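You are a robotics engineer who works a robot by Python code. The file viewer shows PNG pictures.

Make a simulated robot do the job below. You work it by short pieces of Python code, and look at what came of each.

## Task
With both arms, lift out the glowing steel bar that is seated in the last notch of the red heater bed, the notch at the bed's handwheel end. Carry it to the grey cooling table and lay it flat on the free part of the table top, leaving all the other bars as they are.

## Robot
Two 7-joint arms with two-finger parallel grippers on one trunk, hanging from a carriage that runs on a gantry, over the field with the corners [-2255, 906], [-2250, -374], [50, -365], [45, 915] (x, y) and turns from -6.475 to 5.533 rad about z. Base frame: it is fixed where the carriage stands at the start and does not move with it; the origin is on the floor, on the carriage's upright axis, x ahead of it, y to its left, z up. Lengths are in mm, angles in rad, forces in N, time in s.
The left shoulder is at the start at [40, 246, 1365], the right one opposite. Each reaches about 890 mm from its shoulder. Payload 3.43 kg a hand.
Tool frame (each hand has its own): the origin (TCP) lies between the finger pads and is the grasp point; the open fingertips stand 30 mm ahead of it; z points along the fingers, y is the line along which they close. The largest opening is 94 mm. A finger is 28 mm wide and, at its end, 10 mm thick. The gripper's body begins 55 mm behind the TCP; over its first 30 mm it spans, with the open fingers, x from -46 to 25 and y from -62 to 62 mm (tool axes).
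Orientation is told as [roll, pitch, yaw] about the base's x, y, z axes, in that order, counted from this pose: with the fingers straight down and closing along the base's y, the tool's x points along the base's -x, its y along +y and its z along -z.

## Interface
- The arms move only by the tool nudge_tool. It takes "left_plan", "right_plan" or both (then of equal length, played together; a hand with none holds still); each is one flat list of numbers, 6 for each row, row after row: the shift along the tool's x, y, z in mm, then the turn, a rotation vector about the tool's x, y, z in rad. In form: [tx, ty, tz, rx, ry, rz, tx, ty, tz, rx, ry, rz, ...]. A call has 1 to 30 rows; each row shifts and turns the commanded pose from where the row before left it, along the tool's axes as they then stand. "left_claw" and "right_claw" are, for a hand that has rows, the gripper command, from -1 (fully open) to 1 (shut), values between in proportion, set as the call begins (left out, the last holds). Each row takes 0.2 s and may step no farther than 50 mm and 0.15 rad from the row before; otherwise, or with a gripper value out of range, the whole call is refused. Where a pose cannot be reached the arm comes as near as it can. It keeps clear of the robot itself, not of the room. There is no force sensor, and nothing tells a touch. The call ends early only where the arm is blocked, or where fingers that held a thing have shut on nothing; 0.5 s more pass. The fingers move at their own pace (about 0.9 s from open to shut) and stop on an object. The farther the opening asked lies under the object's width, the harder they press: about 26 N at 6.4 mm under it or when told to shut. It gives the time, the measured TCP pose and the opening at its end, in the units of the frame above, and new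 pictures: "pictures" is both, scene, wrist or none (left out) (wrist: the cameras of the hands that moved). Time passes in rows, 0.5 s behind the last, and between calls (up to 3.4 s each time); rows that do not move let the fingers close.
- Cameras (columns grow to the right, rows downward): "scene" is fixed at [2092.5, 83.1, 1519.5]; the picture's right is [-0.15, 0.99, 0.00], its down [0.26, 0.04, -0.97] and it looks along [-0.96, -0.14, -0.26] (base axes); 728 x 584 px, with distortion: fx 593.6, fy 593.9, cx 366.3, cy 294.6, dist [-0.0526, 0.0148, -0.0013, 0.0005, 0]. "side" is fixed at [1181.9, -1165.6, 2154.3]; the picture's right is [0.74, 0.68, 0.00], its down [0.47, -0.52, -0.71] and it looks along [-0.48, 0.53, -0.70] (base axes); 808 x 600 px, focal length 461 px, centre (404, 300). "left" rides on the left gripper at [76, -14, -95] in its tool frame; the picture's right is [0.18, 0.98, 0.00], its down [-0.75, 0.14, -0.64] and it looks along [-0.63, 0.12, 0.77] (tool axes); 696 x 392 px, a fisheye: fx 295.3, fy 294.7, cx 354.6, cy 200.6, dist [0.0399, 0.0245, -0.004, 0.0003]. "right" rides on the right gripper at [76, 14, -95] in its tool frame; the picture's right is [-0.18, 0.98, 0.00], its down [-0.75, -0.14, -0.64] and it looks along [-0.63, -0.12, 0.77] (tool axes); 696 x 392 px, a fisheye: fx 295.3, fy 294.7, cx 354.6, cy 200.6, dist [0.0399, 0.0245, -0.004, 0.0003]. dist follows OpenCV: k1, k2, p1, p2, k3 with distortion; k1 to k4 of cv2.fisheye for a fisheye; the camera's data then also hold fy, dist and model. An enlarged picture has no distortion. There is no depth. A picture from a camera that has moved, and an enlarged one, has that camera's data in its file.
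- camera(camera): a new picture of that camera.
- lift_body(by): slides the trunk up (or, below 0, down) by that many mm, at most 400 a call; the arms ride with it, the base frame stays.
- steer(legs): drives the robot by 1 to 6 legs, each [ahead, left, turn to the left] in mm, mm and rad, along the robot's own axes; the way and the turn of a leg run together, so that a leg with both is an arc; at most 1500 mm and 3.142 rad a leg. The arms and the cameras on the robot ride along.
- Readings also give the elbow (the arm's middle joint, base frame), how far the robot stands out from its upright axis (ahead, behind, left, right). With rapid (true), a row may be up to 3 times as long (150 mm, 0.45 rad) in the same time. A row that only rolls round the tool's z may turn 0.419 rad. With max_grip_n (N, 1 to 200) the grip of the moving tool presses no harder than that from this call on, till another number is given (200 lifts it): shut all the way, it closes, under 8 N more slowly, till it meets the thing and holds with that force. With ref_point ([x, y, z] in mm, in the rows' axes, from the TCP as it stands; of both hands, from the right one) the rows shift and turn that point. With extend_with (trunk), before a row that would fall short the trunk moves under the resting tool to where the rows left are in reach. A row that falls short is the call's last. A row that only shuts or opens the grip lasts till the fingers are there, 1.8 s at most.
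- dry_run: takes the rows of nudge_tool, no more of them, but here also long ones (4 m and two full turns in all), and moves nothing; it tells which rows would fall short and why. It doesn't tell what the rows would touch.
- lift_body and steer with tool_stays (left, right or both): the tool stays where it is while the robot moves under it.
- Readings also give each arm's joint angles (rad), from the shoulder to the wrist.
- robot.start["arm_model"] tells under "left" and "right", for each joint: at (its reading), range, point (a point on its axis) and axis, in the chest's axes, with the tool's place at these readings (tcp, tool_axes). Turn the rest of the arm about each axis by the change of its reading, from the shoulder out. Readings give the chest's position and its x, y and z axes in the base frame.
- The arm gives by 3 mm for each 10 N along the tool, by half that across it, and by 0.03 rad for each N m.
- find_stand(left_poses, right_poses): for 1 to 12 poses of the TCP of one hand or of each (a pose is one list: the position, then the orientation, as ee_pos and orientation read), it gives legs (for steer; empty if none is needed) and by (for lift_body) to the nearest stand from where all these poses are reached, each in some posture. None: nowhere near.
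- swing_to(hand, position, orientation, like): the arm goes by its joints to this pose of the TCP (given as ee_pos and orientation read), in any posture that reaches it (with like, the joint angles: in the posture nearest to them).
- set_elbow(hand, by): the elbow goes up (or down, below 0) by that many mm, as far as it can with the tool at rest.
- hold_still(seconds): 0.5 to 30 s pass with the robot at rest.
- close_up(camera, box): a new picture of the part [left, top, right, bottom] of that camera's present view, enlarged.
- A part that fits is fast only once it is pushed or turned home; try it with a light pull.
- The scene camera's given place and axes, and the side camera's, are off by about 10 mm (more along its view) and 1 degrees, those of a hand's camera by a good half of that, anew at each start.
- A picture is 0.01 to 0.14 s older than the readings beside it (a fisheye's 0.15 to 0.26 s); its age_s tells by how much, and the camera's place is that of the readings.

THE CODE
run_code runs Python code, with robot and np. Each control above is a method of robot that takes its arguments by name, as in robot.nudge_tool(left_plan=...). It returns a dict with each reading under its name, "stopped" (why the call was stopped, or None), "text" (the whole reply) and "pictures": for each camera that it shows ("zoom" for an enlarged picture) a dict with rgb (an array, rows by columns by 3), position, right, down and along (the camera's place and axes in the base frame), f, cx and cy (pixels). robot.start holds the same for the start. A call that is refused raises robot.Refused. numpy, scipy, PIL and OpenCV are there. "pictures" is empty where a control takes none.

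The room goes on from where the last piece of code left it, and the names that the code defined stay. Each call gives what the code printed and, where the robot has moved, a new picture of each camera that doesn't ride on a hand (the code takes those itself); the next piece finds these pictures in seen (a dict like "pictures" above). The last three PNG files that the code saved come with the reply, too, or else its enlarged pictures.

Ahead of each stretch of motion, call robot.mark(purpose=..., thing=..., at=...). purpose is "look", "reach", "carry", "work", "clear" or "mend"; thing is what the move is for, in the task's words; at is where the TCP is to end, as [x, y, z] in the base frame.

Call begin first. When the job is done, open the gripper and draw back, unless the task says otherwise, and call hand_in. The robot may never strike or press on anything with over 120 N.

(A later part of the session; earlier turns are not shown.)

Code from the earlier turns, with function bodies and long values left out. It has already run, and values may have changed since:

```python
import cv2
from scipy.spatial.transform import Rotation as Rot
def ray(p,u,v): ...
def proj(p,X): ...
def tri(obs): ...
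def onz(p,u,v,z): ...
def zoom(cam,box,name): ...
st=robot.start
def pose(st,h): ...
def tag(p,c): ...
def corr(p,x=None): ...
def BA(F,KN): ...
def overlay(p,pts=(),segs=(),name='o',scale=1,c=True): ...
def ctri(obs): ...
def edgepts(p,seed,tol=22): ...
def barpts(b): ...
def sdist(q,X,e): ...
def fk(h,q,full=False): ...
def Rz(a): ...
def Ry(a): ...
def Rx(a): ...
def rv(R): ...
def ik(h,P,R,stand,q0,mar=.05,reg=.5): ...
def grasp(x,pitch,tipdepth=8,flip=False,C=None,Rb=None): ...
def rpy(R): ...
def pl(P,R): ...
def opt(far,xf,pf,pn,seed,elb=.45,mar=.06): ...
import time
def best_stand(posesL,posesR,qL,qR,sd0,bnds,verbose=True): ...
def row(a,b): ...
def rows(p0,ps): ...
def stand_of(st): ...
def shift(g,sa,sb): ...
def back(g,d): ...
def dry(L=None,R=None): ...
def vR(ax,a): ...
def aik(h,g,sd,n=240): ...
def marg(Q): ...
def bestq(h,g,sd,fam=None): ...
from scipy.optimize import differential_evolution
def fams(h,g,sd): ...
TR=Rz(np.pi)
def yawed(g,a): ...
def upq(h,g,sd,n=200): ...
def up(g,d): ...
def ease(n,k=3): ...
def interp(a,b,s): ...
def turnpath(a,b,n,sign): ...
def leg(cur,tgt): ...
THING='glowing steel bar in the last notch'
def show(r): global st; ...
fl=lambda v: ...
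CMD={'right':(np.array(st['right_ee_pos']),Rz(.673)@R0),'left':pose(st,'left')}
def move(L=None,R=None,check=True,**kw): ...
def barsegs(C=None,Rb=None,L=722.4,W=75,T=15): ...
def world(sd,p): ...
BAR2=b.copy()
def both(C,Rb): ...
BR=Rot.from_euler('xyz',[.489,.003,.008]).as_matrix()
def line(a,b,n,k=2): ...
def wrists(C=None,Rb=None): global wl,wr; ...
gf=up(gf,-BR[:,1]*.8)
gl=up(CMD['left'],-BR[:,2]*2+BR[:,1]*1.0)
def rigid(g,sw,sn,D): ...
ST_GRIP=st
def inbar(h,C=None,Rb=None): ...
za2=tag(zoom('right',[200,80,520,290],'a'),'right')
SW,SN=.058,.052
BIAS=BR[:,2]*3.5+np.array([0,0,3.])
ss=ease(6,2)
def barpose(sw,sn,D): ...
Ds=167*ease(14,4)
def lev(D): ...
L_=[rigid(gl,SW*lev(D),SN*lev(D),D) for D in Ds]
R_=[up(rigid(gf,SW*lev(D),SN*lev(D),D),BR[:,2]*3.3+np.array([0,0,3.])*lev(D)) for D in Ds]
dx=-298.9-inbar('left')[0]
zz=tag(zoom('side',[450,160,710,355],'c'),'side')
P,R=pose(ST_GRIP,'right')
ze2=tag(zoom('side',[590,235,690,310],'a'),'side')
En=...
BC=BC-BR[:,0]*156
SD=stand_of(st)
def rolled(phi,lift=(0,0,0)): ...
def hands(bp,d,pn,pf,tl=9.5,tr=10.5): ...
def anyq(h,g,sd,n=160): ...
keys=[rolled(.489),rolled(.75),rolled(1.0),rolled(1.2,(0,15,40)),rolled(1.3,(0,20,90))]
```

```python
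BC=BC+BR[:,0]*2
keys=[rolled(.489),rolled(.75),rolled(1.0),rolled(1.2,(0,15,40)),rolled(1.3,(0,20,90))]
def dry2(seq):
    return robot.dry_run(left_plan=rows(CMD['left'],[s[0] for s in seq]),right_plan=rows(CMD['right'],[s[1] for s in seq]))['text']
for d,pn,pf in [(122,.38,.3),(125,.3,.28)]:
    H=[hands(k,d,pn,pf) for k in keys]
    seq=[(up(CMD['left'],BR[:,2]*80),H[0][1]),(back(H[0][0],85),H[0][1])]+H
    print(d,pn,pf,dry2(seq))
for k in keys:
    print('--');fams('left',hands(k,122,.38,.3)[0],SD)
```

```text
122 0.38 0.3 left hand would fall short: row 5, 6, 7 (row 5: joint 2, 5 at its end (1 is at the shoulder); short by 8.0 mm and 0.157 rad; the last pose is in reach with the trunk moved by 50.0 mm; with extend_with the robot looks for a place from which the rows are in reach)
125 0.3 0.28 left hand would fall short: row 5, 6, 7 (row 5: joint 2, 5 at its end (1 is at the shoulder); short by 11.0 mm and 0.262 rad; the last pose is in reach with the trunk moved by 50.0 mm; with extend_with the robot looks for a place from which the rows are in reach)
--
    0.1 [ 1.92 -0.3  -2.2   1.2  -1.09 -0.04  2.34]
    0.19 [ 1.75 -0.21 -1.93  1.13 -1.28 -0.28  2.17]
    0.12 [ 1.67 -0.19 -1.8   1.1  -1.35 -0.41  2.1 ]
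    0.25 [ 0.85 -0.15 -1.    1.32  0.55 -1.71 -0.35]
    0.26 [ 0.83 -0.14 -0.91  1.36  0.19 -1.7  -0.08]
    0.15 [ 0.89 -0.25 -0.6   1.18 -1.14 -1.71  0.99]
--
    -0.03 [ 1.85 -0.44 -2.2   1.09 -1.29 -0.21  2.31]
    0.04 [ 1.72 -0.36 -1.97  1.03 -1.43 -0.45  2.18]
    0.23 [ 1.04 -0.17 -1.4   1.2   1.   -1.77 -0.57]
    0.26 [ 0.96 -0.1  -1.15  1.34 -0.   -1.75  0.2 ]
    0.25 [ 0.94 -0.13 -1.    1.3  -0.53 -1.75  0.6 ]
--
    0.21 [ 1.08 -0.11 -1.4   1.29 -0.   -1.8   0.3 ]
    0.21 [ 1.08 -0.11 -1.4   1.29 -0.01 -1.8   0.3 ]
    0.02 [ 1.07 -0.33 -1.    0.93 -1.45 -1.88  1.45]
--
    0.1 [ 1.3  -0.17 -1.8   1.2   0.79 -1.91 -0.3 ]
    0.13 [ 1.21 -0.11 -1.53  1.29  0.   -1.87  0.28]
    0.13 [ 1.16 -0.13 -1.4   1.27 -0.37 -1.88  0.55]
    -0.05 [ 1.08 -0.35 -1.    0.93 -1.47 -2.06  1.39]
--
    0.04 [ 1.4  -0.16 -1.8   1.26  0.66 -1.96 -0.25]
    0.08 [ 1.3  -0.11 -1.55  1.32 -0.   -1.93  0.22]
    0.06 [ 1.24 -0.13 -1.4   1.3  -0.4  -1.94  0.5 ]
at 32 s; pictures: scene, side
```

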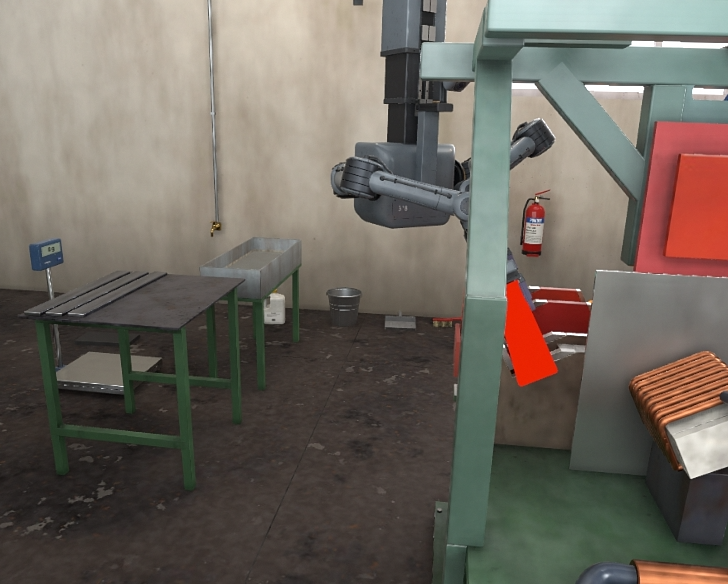

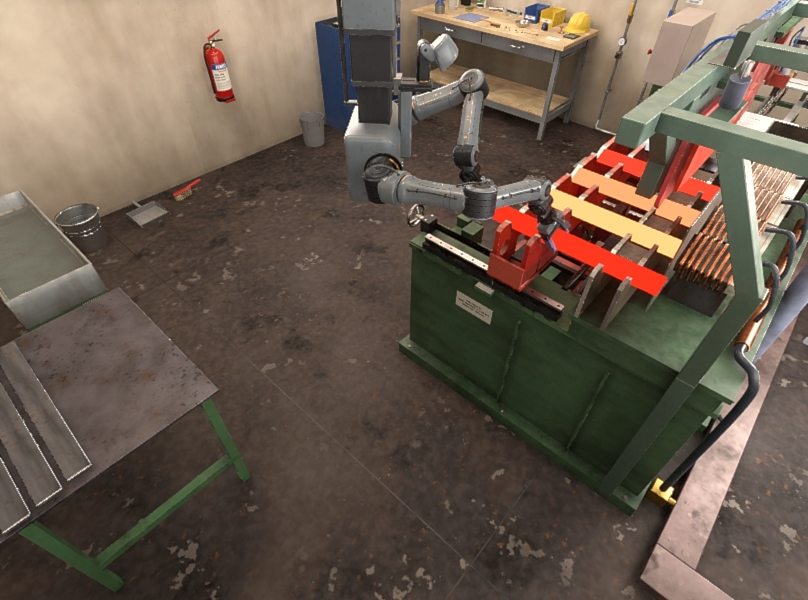

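```python
keys=[rolled(.489),rolled(1.0),rolled(1.1,(0,20,30)),rolled(1.1,(0,30,80))]
for d,pn,pf in [(122,.38,.3),(120,.45,.35),(122,.38,.38)]:
    H=[hands(k,d,pn,pf) for k in keys]
    G=[('left',h[0]) for h in H]+[('right',H[0][1]),('right',H[2][1])]
    for zb2 in [(1364,1366),(1200,1500)]:
        s=differential_evolution(lambda v:-min(upq(h,g,(46,*v))[0] for h,g in G),[(-360,50),(.3,1.3),zb2],seed=0,maxiter=40,popsize=10,polish=False)
        print(d,pn,pf,round(-s.fun,2),s.x)
        for h,g in G:print('     ',h,upq(h,g,(46,*s.x))[1].round(2))
```

```text
122 0.38 0.3 0.0 [-128.053    0.757 1365.724]
      left [ 1.62 -0.18 -1.75  0.94 -1.24 -0.42  1.82]
      left [ 1.54 -0.4  -1.84  0.8  -1.41 -0.88  1.85]
      left [ 1.56 -0.38 -1.8   0.8  -1.45 -0.99  1.81]
      left [ 1.75 -0.4  -1.97  0.88 -1.47 -0.7   1.91]
      right [ 1.62  0.1  -2.55  0.36 -0.43  0.65  0.22]
      right [ 1.56  0.57 -1.98  0.93 -0.08  0.18  0.03]
122 0.38 0.3 0.01 [-151.322    0.813 1298.727]
      left [ 1.7  -0.24 -1.64  0.81 -1.3  -0.39  1.68]
      left [ 1.59 -0.38 -1.62  0.79 -1.42 -0.99  1.66]
      left [ 1.65 -0.38 -1.68  0.79 -1.44 -0.99  1.66]
      left [ 1.8  -0.39 -1.78  0.81 -1.45 -0.77  1.7 ]
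      right [ 1.72  0.13 -2.54  0.37 -0.54  0.71  0.18]
      right [ 1.66  0.64 -1.91  0.99 -0.23  0.16  0.02]
120 0.45 0.35 0.06 [-153.771    0.817 1365.093]
      left [ 1.35 -0.14 -1.25  0.9  -1.17 -0.88  1.35]
      left [ 1.52 -0.34 -1.8   0.88 -1.23 -0.95  1.67]
      left [ 1.57 -0.33 -1.81  0.89 -1.26 -1.    1.65]
      left [ 1.72 -0.34 -1.89  0.93 -1.32 -0.81  1.75]
      right [ 1.64  0.15 -2.49  0.42 -0.51  0.53  0.18]
      right [ 1.55  0.62 -1.94  0.97 -0.11  0.07  0.02]
120 0.45 0.35 0.07 [-152.87     0.808 1295.898]
      left [ 1.72 -0.16 -1.69  0.95 -1.23 -0.37  1.74]
      left [ 1.64 -0.31 -1.71  0.93 -1.38 -0.91  1.72]
      left [ 1.69 -0.31 -1.75  0.93 -1.39 -0.92  1.71]
      left [ 1.86 -0.32 -1.85  0.95 -1.39 -0.72  1.75]
      right [ 1.75  0.14 -2.47  0.44 -0.61  0.58  0.13]
      right [ 1.65  0.64 -1.86  1.03 -0.26  0.07 -0.  ]
122 0.38 0.38 0.02 [-154.323    0.8   1364.496]
      left [ 1.36 -0.18 -1.2   0.8  -1.24 -0.92  1.35]
      left [ 1.51 -0.38 -1.78  0.77 -1.3  -0.95  1.69]
      left [ 1.55 -0.37 -1.79  0.78 -1.33 -1.    1.67]
      left [ 1.69 -0.37 -1.86  0.82 -1.39 -0.83  1.74]
      right [ 1.62  0.1  -2.54  0.38 -0.48  0.54  0.23]
      right [ 1.55  0.58 -1.94  0.95 -0.11  0.04  0.02]
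122 0.38 0.38 0.03 [-158.53     0.801 1297.138]
      left [ 1.74 -0.22 -1.73  0.84 -1.27 -0.3   1.73]
      left [ 1.62 -0.36 -1.69  0.81 -1.42 -0.91  1.7 ]
      left [ 1.67 -0.36 -1.71  0.81 -1.44 -0.94  1.68]
      left [ 1.84 -0.37 -1.85  0.83 -1.44 -0.7   1.73]
      right [ 1.73  0.1  -2.53  0.39 -0.57  0.6   0.19]
      right [ 1.65  0.6  -1.89  1.   -0.24  0.04  0.02]
at 32 s; pictures: none, as the robot has not moved
```

```python
SD=stand_of(st)
def sh2(h,sd):return shift(h[0],sd,SD),shift(h[1],sd,SD)
keys=[rolled(.489),rolled(.8),rolled(.95),rolled(1.1,(0,10,15)),rolled(1.2,(0,20,40)),rolled(1.2,(0,30,80)),rolled(1.35,(0,30,80))]
t=time.time()
for d,pn,pf in [(120,.45,.35)]:
  H=[hands(k,d,pn,pf) for k in keys]
  for y in (-110,-160,-210):
    for th in (.7,.8,.9,1.0):
        sd=(46,y,th,1364)
        seq=[sh2((back(H[0][0],85),H[0][1]),sd)]+[sh2(h,sd) for h in H]
        r=robot.dry_run(left_plan=rows(CMD['left'],[s[0] for s in seq]),right_plan=rows(CMD['right'],[s[1] for s in seq]))
        print(y,th,{k[:1]:v[:75] for k,v in r.items() if 'short' in k},[round(float(anyq('left',h[0],sd)[0]),2) for h in H],round(float(upq('right',H[0][1],sd)[0]),2))
print(time.time()-t)
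```

```text
-110 0.7 {'l': 'row 6, 8 (row 6: joint 2, 5 at its end (1 is at the shoulder); short by 9.0'} [0.3, 0.39, 0.37, 0.33, 0.29, 0.27, 0.24] 0.09
-110 0.8 {} [0.22, 0.26, 0.26, 0.26, 0.27, 0.29, 0.27] 0.36
-110 0.9 {} [0.1, 0.14, 0.14, 0.13, 0.14, 0.16, 0.14] 0.55
-110 1.0 {'l': 'row 2, 3 (row 2: joint 2 at its end (1 is at the shoulder); short by 74.0 m'} [-0.02, 0.01, 0.01, 0.0, 0.0, 0.03, 0.0] 0.63
-160 0.7 {'r': 'row 1, 2, 3 (row 1: joint 3 at its end (1 is at the shoulder); short by 31.'} [0.37, 0.44, 0.45, 0.43, 0.4, 0.38, 0.35] -9.0
-160 0.8 {} [0.29, 0.32, 0.33, 0.33, 0.34, 0.36, 0.34] -0.1
-160 0.9 {} [0.15, 0.19, 0.19, 0.2, 0.2, 0.22, 0.2] 0.26
-160 1.0 {} [0.01, 0.05, 0.05, 0.05, 0.06, 0.08, 0.06] 0.46
-210 0.7 {'r': 'row 1, 2, 3, 4, 5, 6, 7 (row 1: joint 3 at its end (1 is at the shoulder); '} [0.43, 0.49, 0.52, 0.52, 0.5, 0.5, 0.47] -9.0
-210 0.8 {'r': 'row 1, 2, 3 (row 1: joint 3 at its end (1 is at the shoulder); short by 47.'} [0.34, 0.37, 0.38, 0.39, 0.4, 0.42, 0.4] -9.0
-210 0.9 {'r': 'row 1, 2 (row 1: joint 3 at its end (1 is at the shoulder); short by 22.0 m'} [0.18, 0.23, 0.24, 0.24, 0.25, 0.27, 0.25] -9.0
-210 1.0 {} [0.02, 0.08, 0.08, 0.09, 0.1, 0.12, 0.1] 0.12
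5.503756046295166
at 32 s; pictures: scene, side
```

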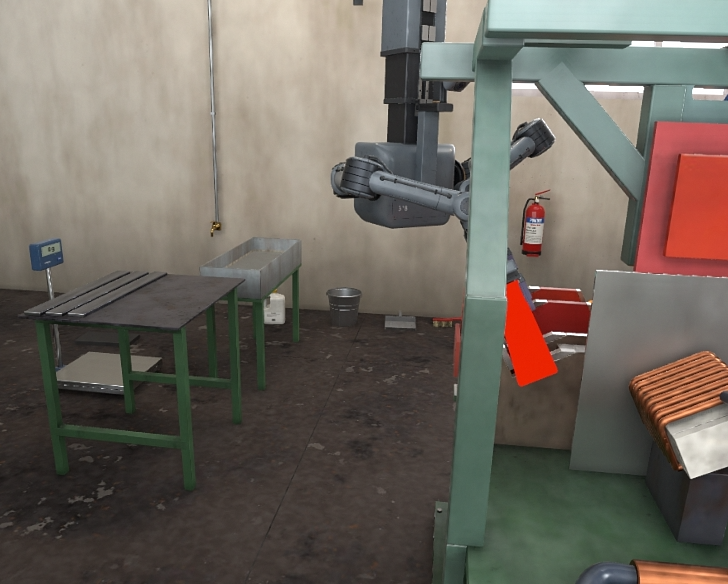

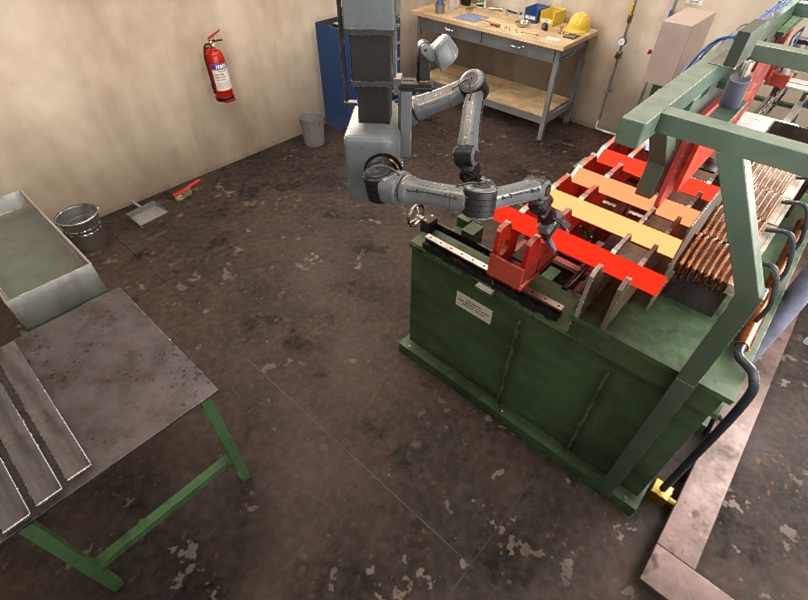

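```python
def boxpts(lo,hi,step=5):
    g=[np.linspace(a,b,max(2,int((b-a)/step)+1)) for a,b in zip(lo,hi)]
    return np.stack(np.meshgrid(*g),-1).reshape(-1,3)
def handpts(h,gap=75):
    o={}
    g=gap/2
    o['finger']=np.concatenate([boxpts((-14,g,0),(14,g+10,30))*[1,s,1] for s in(1,-1)]+[boxpts((-16,g,-78),(16,g+16,5))*[1,s,1] for s in(1,-1)])
    o['body']=np.r_[boxpts((-25,-50,-105),(25,50,-55)),boxpts((-46,-17,-98),(-25,17,-58))]
    s=-1 if h=='left' else 1
    Rc=np.array([[-.18*s,.98,0],[-.75,-.14*s,-.64],[-.63,-.12*s,.77]])
    o['camera']=boxpts((-18,-18,-28),(18,18,2))@Rc+[76,14*s,-95]
    o['wrist']=np.r_[boxpts((-38,-38,-230),(38,38,-105),8),boxpts((30,-15,-122),(80,15,-106))]
    return o
prof=np.array([[145,850],[145,1100],[165,1120],[213,1120],[237,1072],[321,1120],[445,1120],[445,850]],np.float32)
def clear(h,g,gap=75):
    out={}
    for k,p in handpts(h,gap).items():
        X=p@g[1].T+g[0];best=99
        for a,b in [(477.5,500),(608,629),(862,878),(962,978)]:
            dx=np.maximum(np.maximum(a-X[:,0],X[:,0]-b),0);sel=(dx<30)&(X[:,2]<1150)
            for x,dd in zip(X[sel],dx[sel]):
                best=min(best,np.hypot(dd,max(0,-cv2.pointPolygonTest(prof,(float(x[1]),float(x[2])),True))))
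        out[k]=round(best)
    return out
for d,pn,pf in [(118,.45,.3),(118,.38,.28)]:
    for k in [rolled(.489),rolled(.8),rolled(1.0),rolled(1.15),rolled(1.25,(0,12,20))]:
        a,b=hands(k,d,pn,pf,9,10.5);print(d,pn,clear('left',a),clear('right',b))
TC=np.array([-322,-1005,786.])
def tabl(phi,lift=(0,0,0),C=None):
    C=TC if C is None else C
    pv=np.array([0,-47.5,-14.5]);return C+TR@pv-TR@Rx(phi)@pv+np.array(lift,float),TR@Rx(phi)
for d,pn,pf in [(118,.45,.3),(118,.38,.28)]:
  for sd in [(46,-135,.86,1364)]:
   for sdt in [(-170,-362,-1.55,1200),(-200,-362,-1.55,1120),(-250,-362,-1.55,1200)]:
    K=[shift(k,sd,SD) for k in keys]
    car=shift(tabl(1.35,(0,30,70)),sdt,SD)
    K+=[interp(K[-1],car,s) for s in (.33,.66,1)]+[shift(tabl(p),sdt,SD) for p in (1.0,.7,.35,0)]
    H=[hands(k,d,pn,pf,9,10.5) for k in K]
    print(d,pn,sdt,dry2([(back(H[0][0],85),H[0][1])]+H)[:400])
```

```text
118 0.45 {'finger': 9, 'body': 26, 'camera': 20, 'wrist': 99} {'finger': 27, 'body': 99, 'camera': 99, 'wrist': 99}
118 0.45 {'finger': 9, 'body': 18, 'camera': 15, 'wrist': 28} {'finger': 27, 'body': 99, 'camera': 99, 'wrist': 99}
118 0.45 {'finger': 9, 'body': 14, 'camera': 10, 'wrist': 17} {'finger': 28, 'body': 99, 'camera': 40, 'wrist': 99}
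118 0.45 {'finger': 9, 'body': 11, 'camera': 5, 'wrist': 12} {'finger': 28, 'body': 99, 'camera': 34, 'wrist': 99}
118 0.45 {'finger': 13, 'body': 11, 'camera': 13, 'wrist': 13} {'finger': 28, 'body': 99, 'camera': 34, 'wrist': 99}
118 0.38 {'finger': 9, 'body': 32, 'camera': 22, 'wrist': 99} {'finger': 28, 'body': 99, 'camera': 99, 'wrist': 99}
118 0.38 {'finger': 9, 'body': 25, 'camera': 15, 'wrist': 99} {'finger': 28, 'body': 99, 'camera': 99, 'wrist': 99}
118 0.38 {'finger': 10, 'body': 21, 'camera': 9, 'wrist': 23} {'finger': 28, 'body': 99, 'camera': 39, 'wrist': 99}
118 0.38 {'finger': 10, 'body': 19, 'camera': 3, 'wrist': 17} {'finger': 28, 'body': 99, 'camera': 33, 'wrist': 99}
118 0.38 {'finger': 13, 'body': 19, 'camera': 12, 'wrist': 18} {'finger': 28, 'body': 99, 'camera': 34, 'wrist': 99}
118 0.45 (-170, -362, -1.55, 1200) left hand would fall short: row 11 (row 11: joint 3 at its end (1 is at the shoulder); short by 30.0 mm and 0.122 rad; another posture of the arm reaches the last pose; with extend_with the robot looks for a place from which the rows are in reach)
118 0.45 (-200, -362, -1.55, 1120) every row is in reach
118 0.45 (-250, -362, -1.55, 1200) left hand would fall short: row 11 (row 11: joint 3 at its end (1 is at the shoulder); short by 67.0 mm and 0.209 rad; another posture of the arm reaches the last pose; with extend_with the robot looks for a place from which the rows are in reach)
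118 0.38 (-170, -362, -1.55, 1200) left hand would fall short: row 11 (row 11: joint 3 at its end (1 is at the shoulder); short by 18.0 mm and 0.07 rad; another posture of the arm reaches the last pose; with extend_with the robot looks for a place from which the rows are in reach)
118 0.38 (-200, -362, -1.55, 1120) left hand would fall short: row 11 (row 11: joint 3 at its end (1 is at the shoulder); short by 7.0 mm and 0.035 rad; another posture of the arm reaches the last pose; with extend_with the robot looks for a place from which the rows are in reach)
118 0.38 (-250, -362, -1.55, 1200) left hand would fall short: row 11 (row 11: joint 3 at its end (1 is at the shoulder); short by 49.0 mm and 0.157 rad; another posture of the arm reaches the last pose; with extend_with the robot looks for a place from which the rows are in reach)
at 32 s; pictures: scene, side
```

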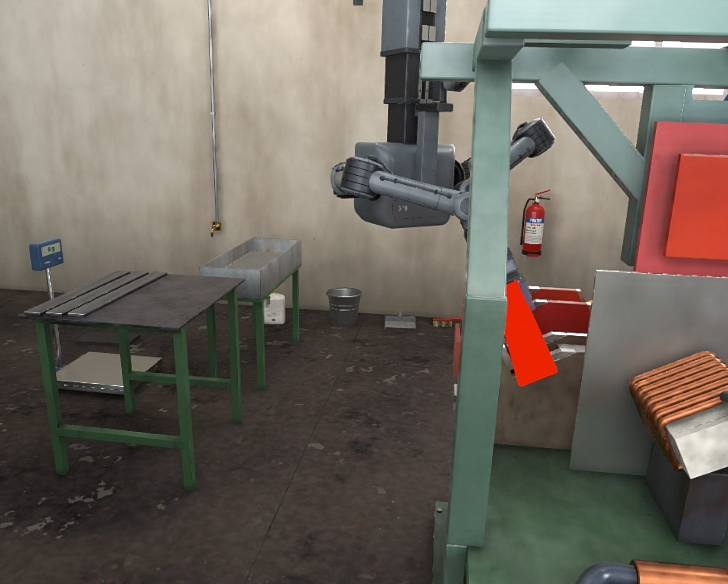

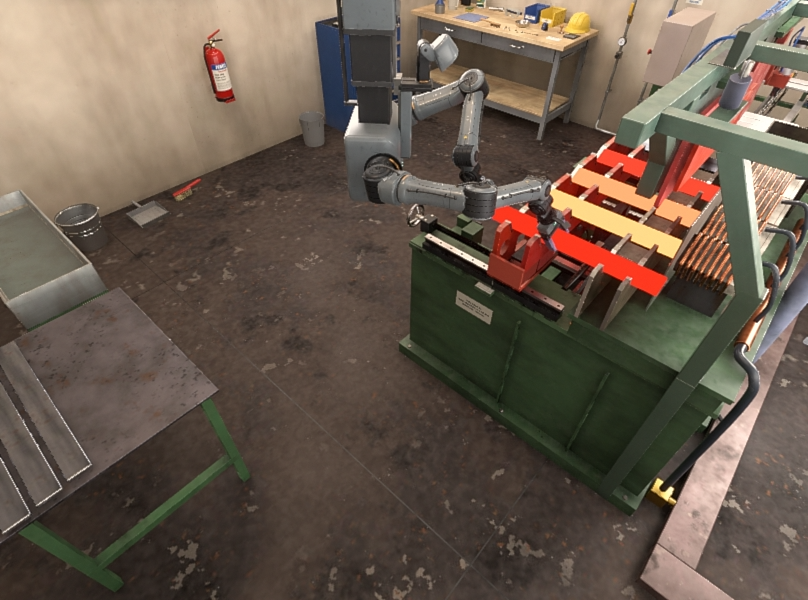

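```python
from scipy.interpolate import CubicSpline
DD,PN2,PF2=122,.42,.3
def HH(bp):return hands(bp,DD,PN2,PF2,9,10.5)
gn,gf=HH(rolled(.489))
pre=back(gn,88)
def tip(g):return g[0]+g[1][:,2]*30
def bx(x,n):return BC+BR@[x-BC[0],0,n]
a=up(CMD['left'],BR[:,0]*10+BR[:,2]*4)
W_=np.array([tip(a),bx(404,28),bx(425,62),bx(465,79),bx(512,80),tip(pre)])
s_=np.r_[0,np.cumsum(np.linalg.norm(np.diff(W_,axis=0),axis=1))];cs=CubicSpline(s_/s_[-1],W_)
L_=[interp(CMD['left'],a,s) for s in (.4,.75,1)]
for s in ease(9,2):
    R=interp(a,pre,s)[1];L_.append((cs(s)-R[:,2]*30,R))
b=up(CMD['right'],BR[:,0]*10)
R_=[interp(CMD['right'],b,s) for s in (.4,.75,1)]+line(b,up(gf,-BR[:,0]*25+BR[:,2]*3),9)
print([clear('left',g,94)['finger'] for g in L_])
robot.mark(purpose='reach',thing=THING,at=fl(gn[0]))
move(L=L_,R=R_,left_claw=-1,right_claw=-1)
print(inbar('left'),inbar('right'))
SD=stand_of(st)
for sd in [(46,-125,.84,1364),(46,-135,.86,1364),(46,-150,.88,1364)]:
   for sdt in [(-130,-362,-1.55,1120),(-170,-362,-1.55,1100)]:
    K=[shift(k,sd,SD) for k in keys]
    car=shift(tabl(1.35,(0,30,70)),sdt,SD)
    K+=[interp(K[-1],car,s) for s in (.33,.66,1)]+[shift(tabl(p),sdt,SD) for p in (1.0,.7,.35,0)]
    print(sd,sdt,dry2([sh2((CMD['left'],CMD['right']),sd)]+[HH(k) for k in K])[:300])
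```

```text
[99, 99, 99, 99, 99, 99, 99, 25, 19, 18, 28, 34]
time: 34.3
left_ee_pos: [535.7, 220.3, 1187.3]
left_orientation: [0.525, -0.363, -0.195]
left_finger_gap: 94.0
left_joint angles: [2.098, -0.241, -2.072, 1.438, -1.176, -0.021, 2.468]
left_elbow: [212.5, 252.9, 1517.3]
right_ee_pos: [790.5, 258.2, 1113.4]
right_orientation: [-0.507, 0.258, 3.005]
right_finger_gap: 94.0
right_joint angles: [1.662, 0.351, -1.958, 0.805, -0.799, 0.19, -0.218]
right_elbow: [540.0, -91.4, 1383.1]
left joints allow a turn about the tool's z of: [1.571, -0.698]
right joints allow a turn about the tool's z of: [6.109, -3.142]
trunk travel left (down, up): [-518.0, 263.0]
robot x, y, heading: [46.2, -58.3, 0.675]
stands out: [834.0, 94.0, 315.0, 414.0]
chest position: [44.9, -56.2, 1364.4]
chest axes: [[0.7819, 0.6233, 0.0], [-0.6233, 0.7819, -0.0001], [-0.0001, 0.0001, 1.0]]
right meas-cmd [-0.72   0.36  -3.075] [-0.     0.003 -0.001]
left meas-cmd [1.452 0.962 1.561] [-0.001  0.003  0.003]
[-152.509    1.552   72.243] [ 99.471  -1.148 -10.41 ]
(46, -125, 0.84, 1364) (-130, -362, -1.55, 1120) every row is in reach
(46, -125, 0.84, 1364) (-170, -362, -1.55, 1100) left hand would fall short: row 11 (row 11: joint 3 at its end (1 is at the shoulder); short by 4.0 mm and 0.017 rad; another posture of the arm reaches the last pose; with extend_with the robot looks for a place from which the rows are in reach)
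(46, -135, 0.86, 1364) (-130, -362, -1.55, 1120) every row is in reach
(46, -135, 0.86, 1364) (-170, -362, -1.55, 1100) every row is in reach
(46, -150, 0.88, 1364) (-130, -362, -1.55, 1120) every row is in reach
(46, -150, 0.88, 1364) (-170, -362, -1.55, 1100) every row is in reach
at 34 s; pictures: scene, side
```

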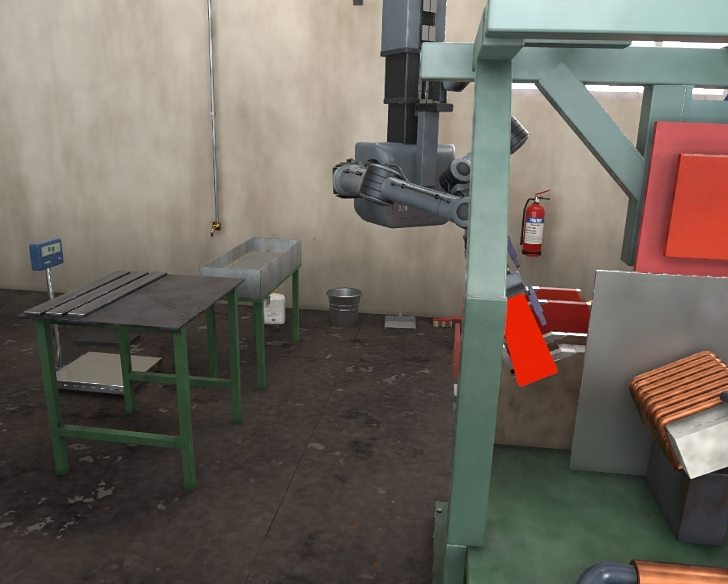

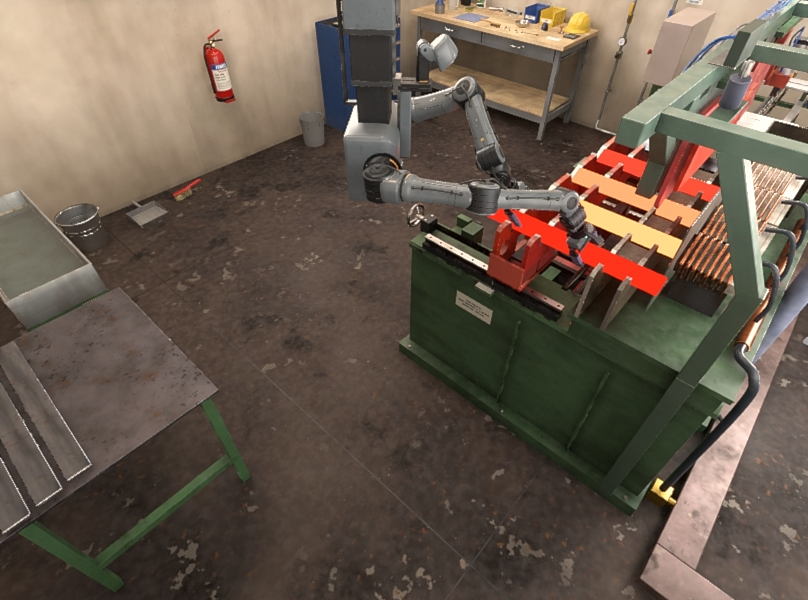

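```python
robot.mark(purpose='reach',thing=THING,at=fl(gn[0]))
show(robot.steer(legs=[leg(np.array(st['robot x, y, heading']),(45,-138,.865))],tool_stays='both'))
for h in CMD:
    P,Rm=pose(st,h);print(h,'meas-cmd',P-CMD[h][0],rv(Rm@CMD[h][1].T))
print(inbar('left'),inbar('right'))
wrists()
```

```text
time: 36.7
left_ee_pos: [534.1, 221.6, 1186.3]
left_orientation: [0.531, -0.369, -0.198]
left_finger_gap: 94.0
left_joint angles: [2.046, -0.319, -2.105, 1.222, -1.04, 0.016, 2.203]
left_elbow: [170.5, 186.5, 1492.7]
right_ee_pos: [790.4, 261.1, 1115.0]
right_orientation: [-0.507, 0.258, 3.005]
right_finger_gap: 94.0
right_joint angles: [1.646, 0.428, -1.951, 0.723, -0.826, 0.169, -0.19]
right_elbow: [554.9, -95.0, 1375.7]
trunk travel left (down, up): [-518.0, 263.0]
robot x, y, heading: [47.9, -136.7, 0.865]
stands out: [846.0, 94.0, 319.0, 434.0]
chest position: [43.3, -135.6, 1365.0]
chest axes: [[0.6479, 0.7617, 0.0], [-0.7617, 0.6479, 0.0001], [0.0001, -0.0001, 1.0]]
right meas-cmd [-0.82   3.26  -1.475] [-0.     0.003 -0.001]
left meas-cmd [-0.148  2.262  0.561] [ 0.003 -0.004  0.002]
[-153.915    2.387   70.82 ] [ 99.389   2.164 -10.36 ]
at 37 s; pictures: scene, side, a.png, b.png
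```

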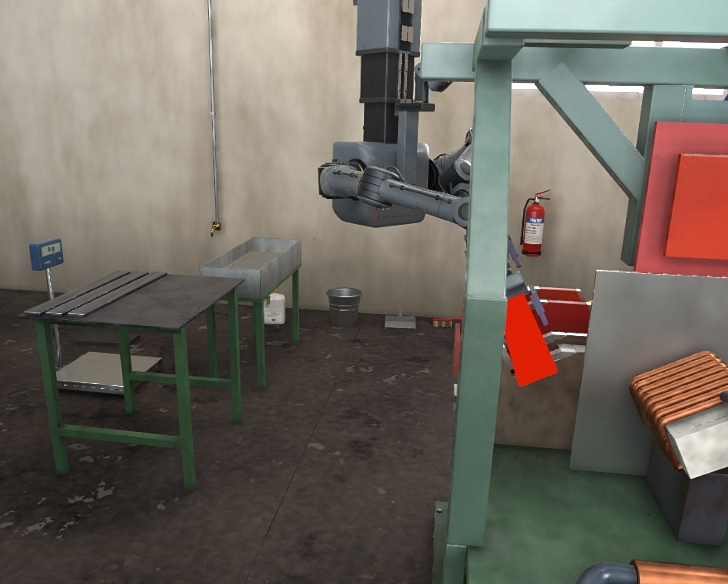

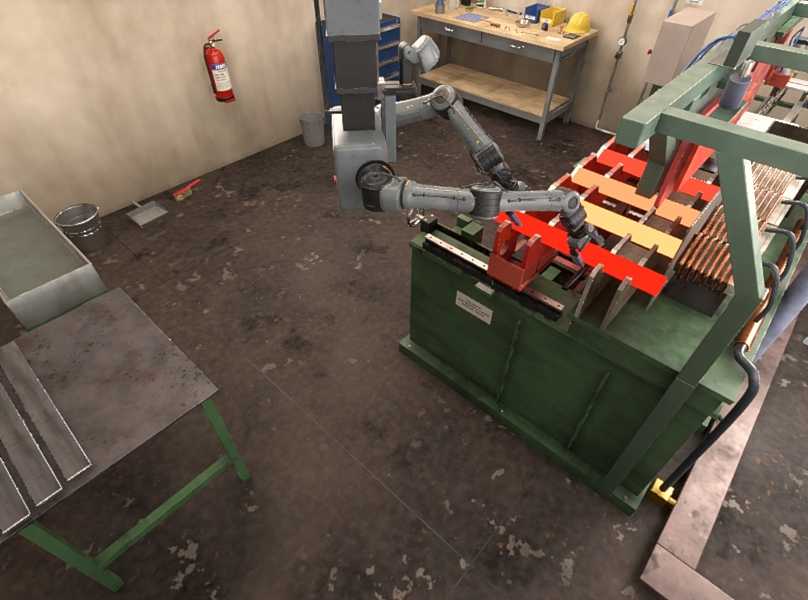

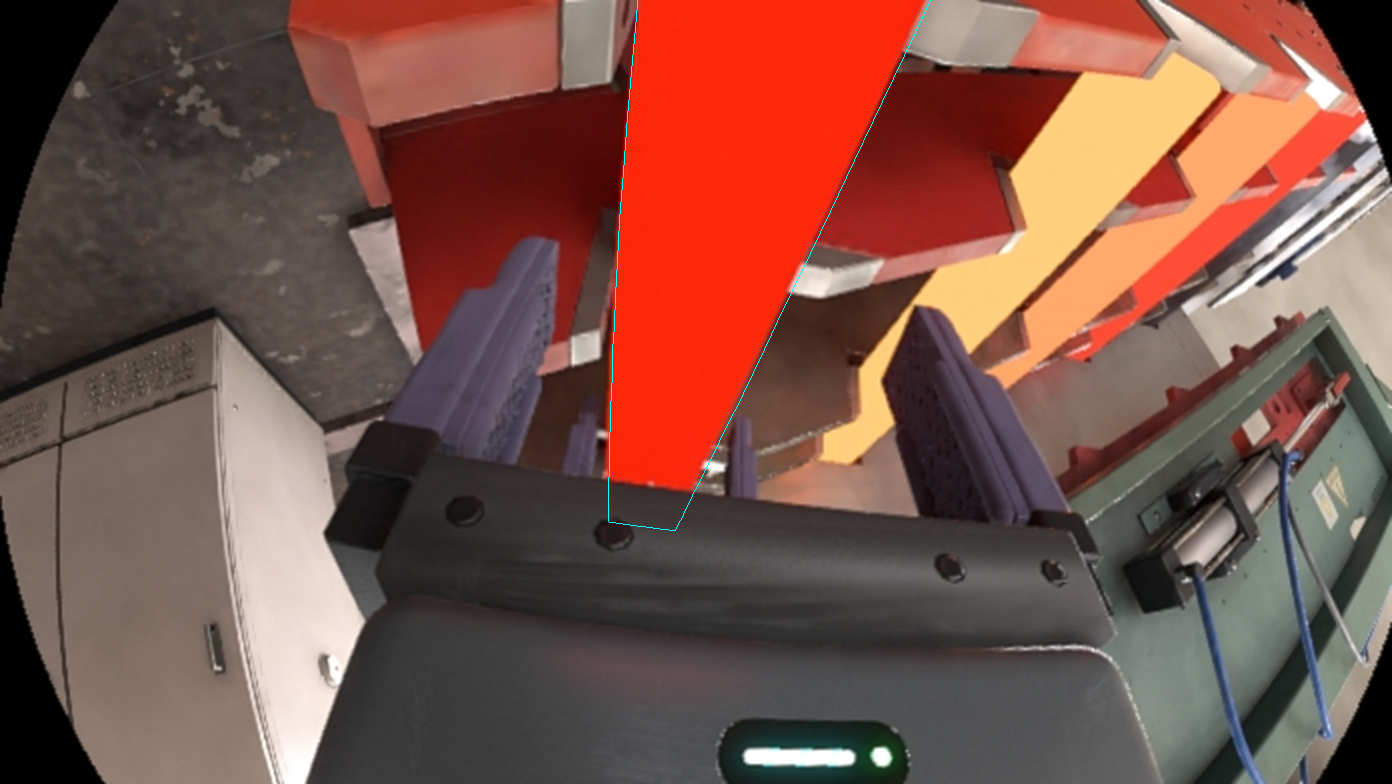

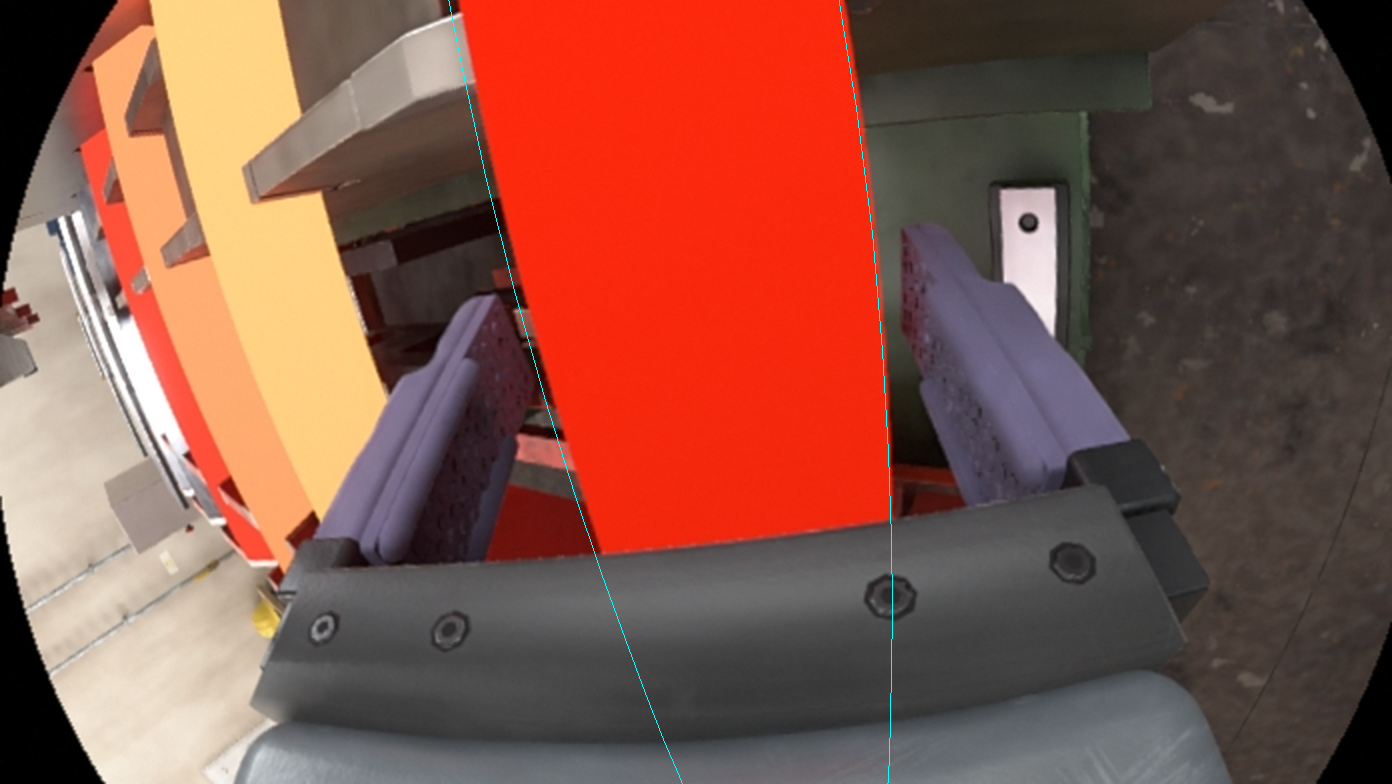

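```python
for h in CMD:CMD[h]=(pose(st,h)[0],CMD[h][1])
def HH(bp):return hands(bp,DD,PN2,PF2,9.5,11.3)
gn,gf=HH(rolled(.489))
robot.mark(purpose='reach',thing=THING,at=fl(gn[0]))
move(L=line(CMD['left'],gn,6),R=line(CMD['right'],gf,6),left_claw=-.85,right_claw=-.85)
print(inbar('left'),inbar('right'))
SD=stand_of(st)
print(dry2([HH(k) for k in keys]))
```

```text
time: 38.3
left_ee_pos: [569.3, 259.0, 1114.8]
left_orientation: [0.53, -0.369, -0.198]
left_finger_gap: 87.0
left_joint angles: [1.705, -0.346, -1.969, 0.846, -1.079, -0.202, 1.845]
left_elbow: [189.5, 195.0, 1394.4]
right_ee_pos: [815.5, 261.5, 1111.8]
right_orientation: [-0.507, 0.257, 3.008]
right_finger_gap: 87.0
right_joint angles: [1.609, 0.323, -2.023, 0.463, -0.801, 0.328, -0.248]
right_elbow: [531.3, -65.8, 1364.9]
left joints allow a turn about the tool's z of: [5.061, -3.491]
right joints allow a turn about the tool's z of: [3.491, -3.142]
trunk travel left (down, up): [-518.0, 263.0]
robot x, y, heading: [47.9, -136.8, 0.865]
stands out: [860.0, 94.0, 319.0, 437.0]
chest position: [43.5, -135.7, 1364.7]
chest axes: [[0.6478, 0.7618, 0.0], [-0.7618, 0.6478, 0.0], [0.0, 0.0, 1.0]]
right meas-cmd [-0.943  1.673 -1.245] [-0.     0.004  0.002]
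left meas-cmd [-0.535  1.396  0.545] [ 0.002 -0.004  0.002]
[-118.202    1.588   -9.642] [124.436   0.895 -13.232]
every row is in reach
at 38 s; pictures: scene, side
```

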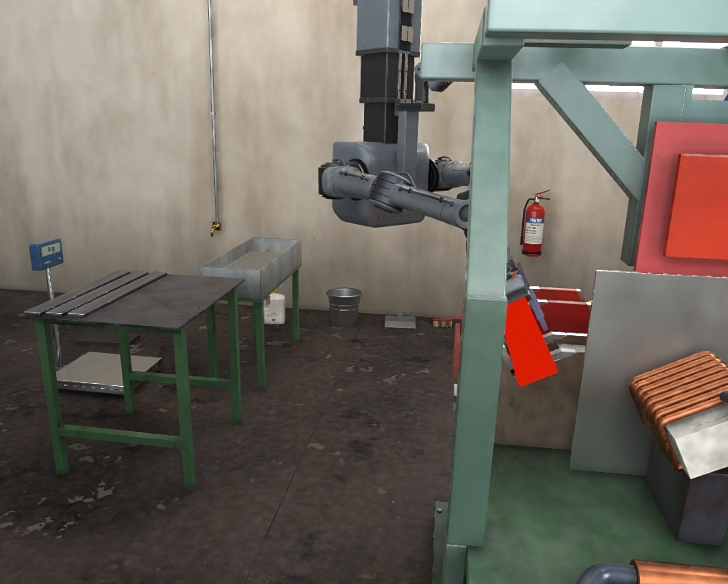

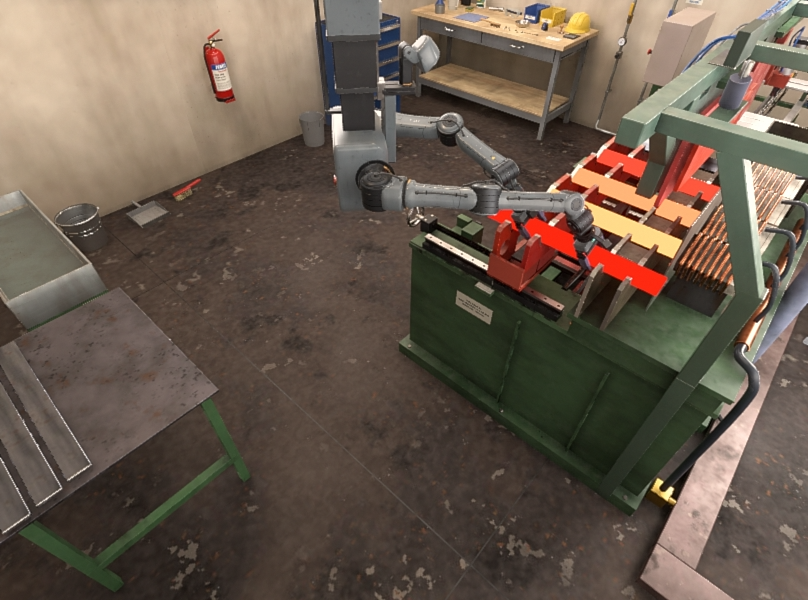

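```python
a=up(gn,-BR[:,1]*.8);b=up(gf,BR[:,2]*2.2-BR[:,1]*.5)
move(L=[a]*3,R=[b]*3,left_claw=1,right_claw=1,max_grip_n=200,check=False)
print(inbar('left'),inbar('right'))
ST_G2=st
CMD['left'],CMD['right']=gn,gf
wrists();wl_g,wr_g=wl,wr
```

```text
time: 39.4
left_ee_pos: [571.4, 258.5, 1114.3]
left_orientation: [0.53, -0.365, -0.2]
left_finger_gap: 74.7
left_joint angles: [1.703, -0.347, -1.969, 0.845, -1.077, -0.202, 1.845]
left_elbow: [189.5, 195.0, 1394.4]
right_ee_pos: [816.9, 260.5, 1114.3]
right_orientation: [-0.511, 0.261, 3.005]
right_finger_gap: 75.1
right_joint angles: [1.616, 0.34, -2.007, 0.496, -0.805, 0.304, -0.246]
right_elbow: [536.9, -71.1, 1365.0]
left joints allow a turn about the tool's z of: [5.061, -3.491]
right joints allow a turn about the tool's z of: [3.491, -3.142]
trunk travel left (down, up): [-518.0, 263.0]
robot x, y, heading: [47.9, -136.8, 0.865]
stands out: [856.0, 94.0, 320.0, 438.0]
chest position: [43.6, -135.3, 1364.7]
chest axes: [[0.6478, 0.7618, 0.0005], [-0.7618, 0.6478, 0.0001], [-0.0002, -0.0004, 1.0]]
right meas-cmd [ 0.441  2.148 -0.452] [ 0.003 -0.     0.   ]
left meas-cmd [1.561 1.602 0.421] [ 0.003 -0.    -0.   ]
[-116.174    0.878   -9.866] [125.961   1.276 -10.503]
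at 39 s; pictures: scene, side, a.png, b.png
```

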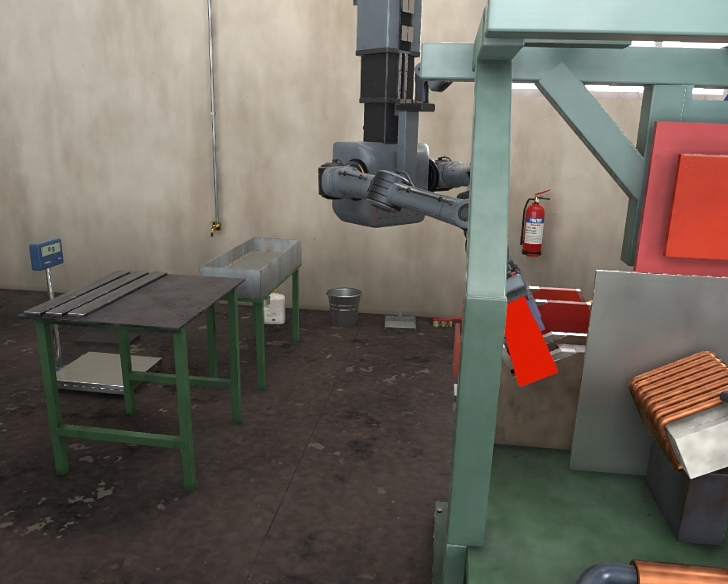

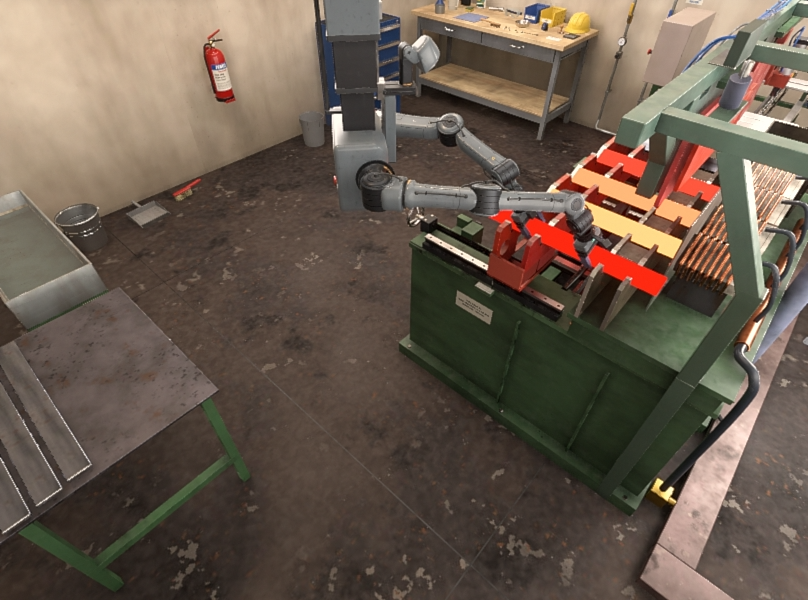

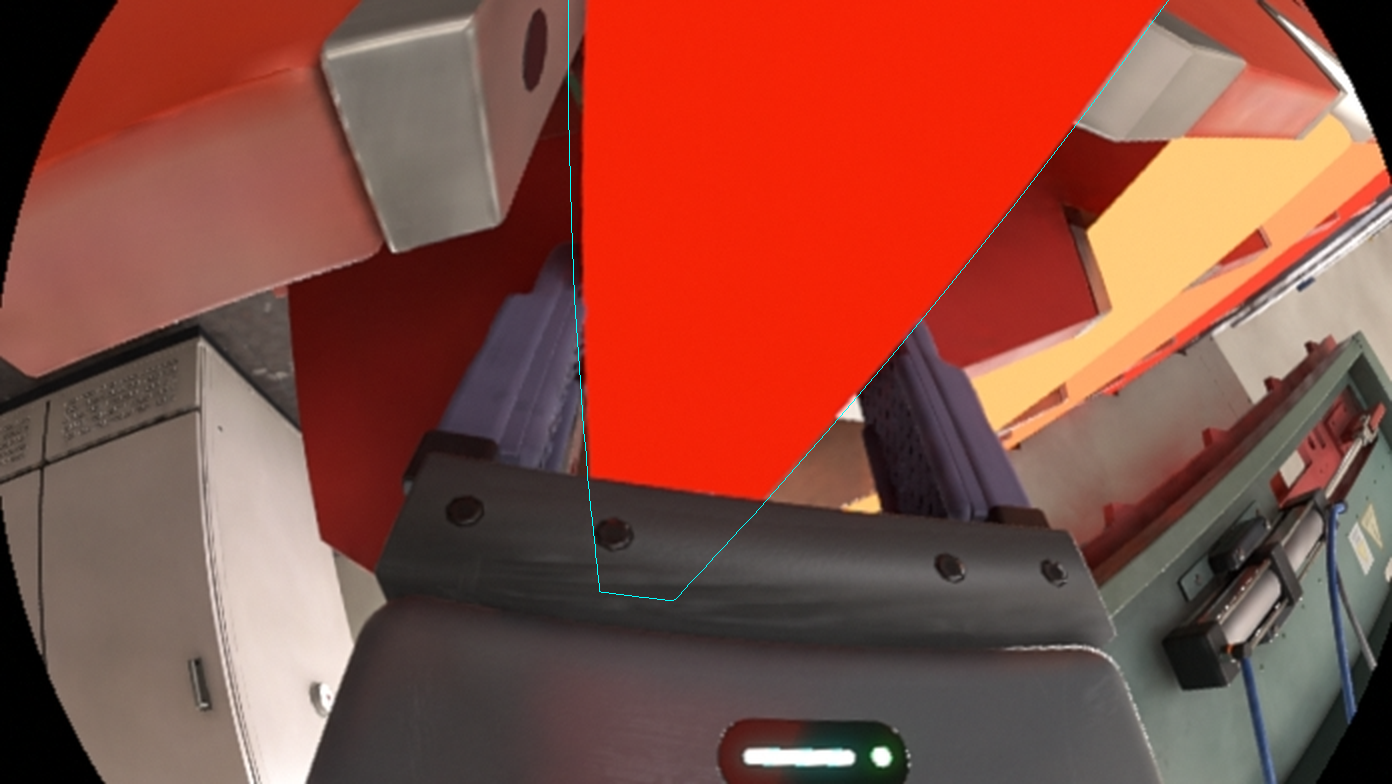

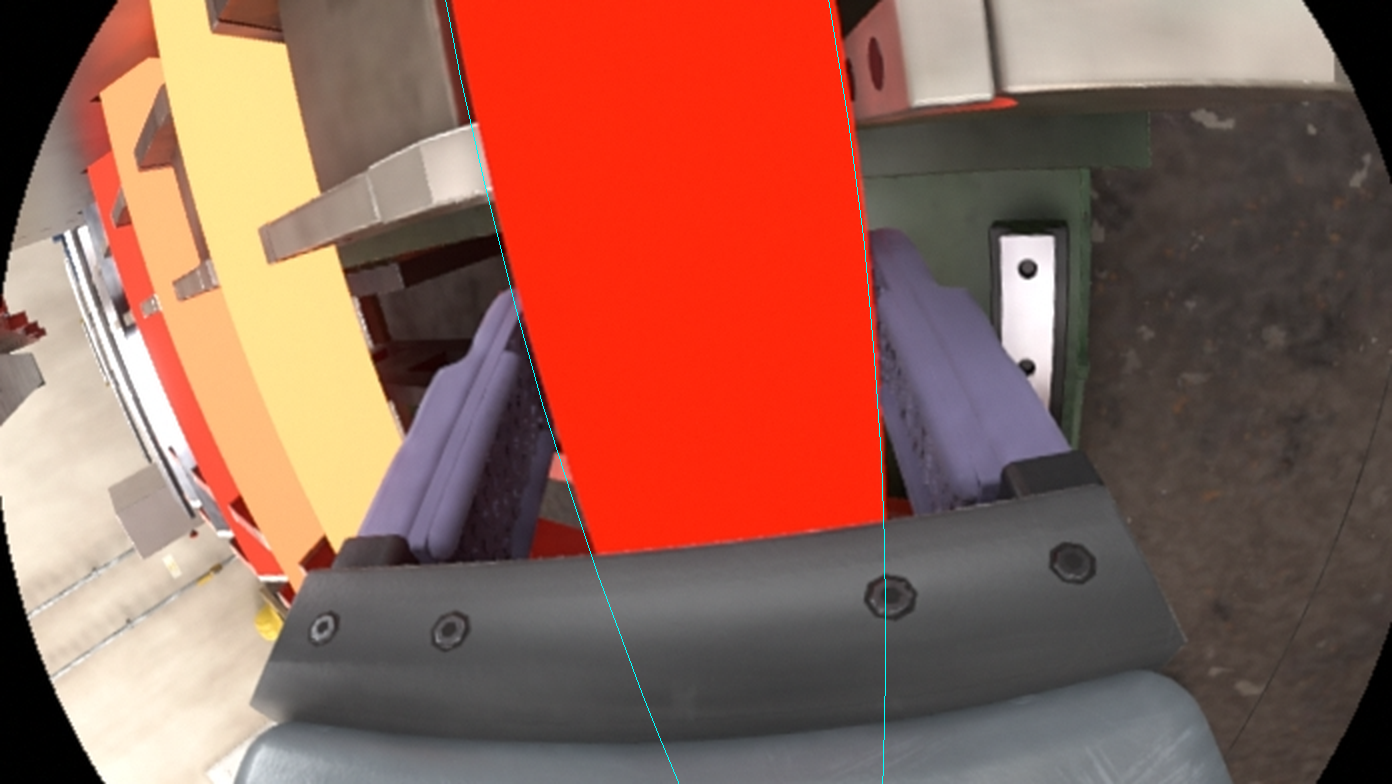

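```python
SAG={'left':np.array([3,2,14.]),'right':np.array([3,3,17.])}
def HS(bp,f=1):
    a,b=HH(bp);return up(a,SAG['left']*f),up(b,SAG['right']*f)
def move2(H,**kw):return move(L=[h[0] for h in H],R=[h[1] for h in H],**kw)
def barfromhands():
    # bar pose implied by the measured hands, if nothing has slipped
    cs=[];Rs=[]
    for h in ('left','right'):
        P0,Rr0=pose(ST_G2,h);P,R=pose(st,h);Q=R@Rr0.T
        c0=BC+BR[:,0]*(DD if h=='right' else -DD);cs.append(P+Q@(c0-P0));Rs.append(Q@BR)
    x=cs[1]-cs[0];print('grip distance',np.linalg.norm(x).round(1));x/=np.linalg.norm(x);y=Rs[0][:,1]+Rs[1][:,1];y-=x*(x@y);y/=np.linalg.norm(y)
    return (cs[0]+cs[1])/2,np.stack([x,y,np.cross(x,y)],1)
def edges(p,rws):
    im=p['rgb'].astype(float);o=[]
    for r in rws:
        c=im[r-1:r+2,345:355].mean((0,1));dv=np.abs(im[r-1:r+2].mean(0)-c).max(1)>32
        l=350-np.argmax(dv[350::-1]);rr=350+np.argmax(dv[350:]);o.append((int(l),int(rr)))
    return o
def status():
    bp=barfromhands();print('bar',bp[0],Rot.from_matrix(bp[1]).as_euler('xyz'));wrists(*bp)
    print('L',edges(wl_g,(40,130,230)),edges(wl,(40,130,230)));print('R',edges(wr_g,(40,130,250)),edges(wr,(40,130,250)));return bp
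robot.mark(purpose='carry',thing=THING,at=fl(HH(tabl(0))[1][0]))
phis=[.51,.56,.63,.71,.79,.86,.9];fs=[.25,.5,.6,.68,.76,.83,.87]
move2([HS(rolled(p),f) for p,f in zip(phis,fs)])
bp=status();print(rolled(.9)[0]);zz=tag(zoom('scene',[470,270,620,400],'c'),'scene');overlay(zz,[],barsegs(*bp),'c')
```

```text
time: 42.2
left_ee_pos: [571.1, 248.4, 1136.1]
left_orientation: [0.94, -0.259, -0.318]
left_finger_gap: 0.0
left_joint angles: [1.524, -0.412, -1.677, 0.768, -1.229, -0.911, 1.58]
left_elbow: [201.7, 174.8, 1344.7]
right_ee_pos: [821.9, 218.7, 1117.3]
right_orientation: [-0.827, 0.191, 2.925]
right_finger_gap: 2.9
right_joint angles: [1.548, 0.759, -1.787, 1.028, -0.511, 0.094, -0.197]
right_elbow: [591.5, -197.9, 1350.0]
left joints allow a turn about the tool's z of: [4.538, -3.84]
right joints allow a turn about the tool's z of: [6.109, -3.316]
trunk travel left (down, up): [-517.0, 264.0]
robot x, y, heading: [47.9, -136.7, 0.865]
stands out: [806.0, 94.0, 320.0, 531.0]
chest position: [44.5, -138.9, 1363.6]
chest axes: [[0.6478, 0.7618, -0.0032], [-0.7618, 0.6478, -0.0016], [0.0008, 0.0035, 1.0]]
stopped in row 7 (left hand): the held thing left the tool; the commanded pose is now the measured one
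right meas-cmd [  2.725 -31.438 -18.616] [-0.092  0.012 -0.005]
left meas-cmd [-1.468  1.523  1.723] [-0.004 -0.004  0.01 ]
grip distance 252.0
bar [ 701.933  246.314 1114.138] [ 0.846  0.082 -0.122]
L [(292, 552), (291, 483), (294, 398)] [(310, 478), (300, 423), (339, 390)]
R [(234, 423), (255, 434), (289, 442)] [(335, 360), (328, 361), (345, 358)]
[ 699.798  260.192 1110.685]
at 42 s; pictures: scene, side, a.png, b.png, c.png
```

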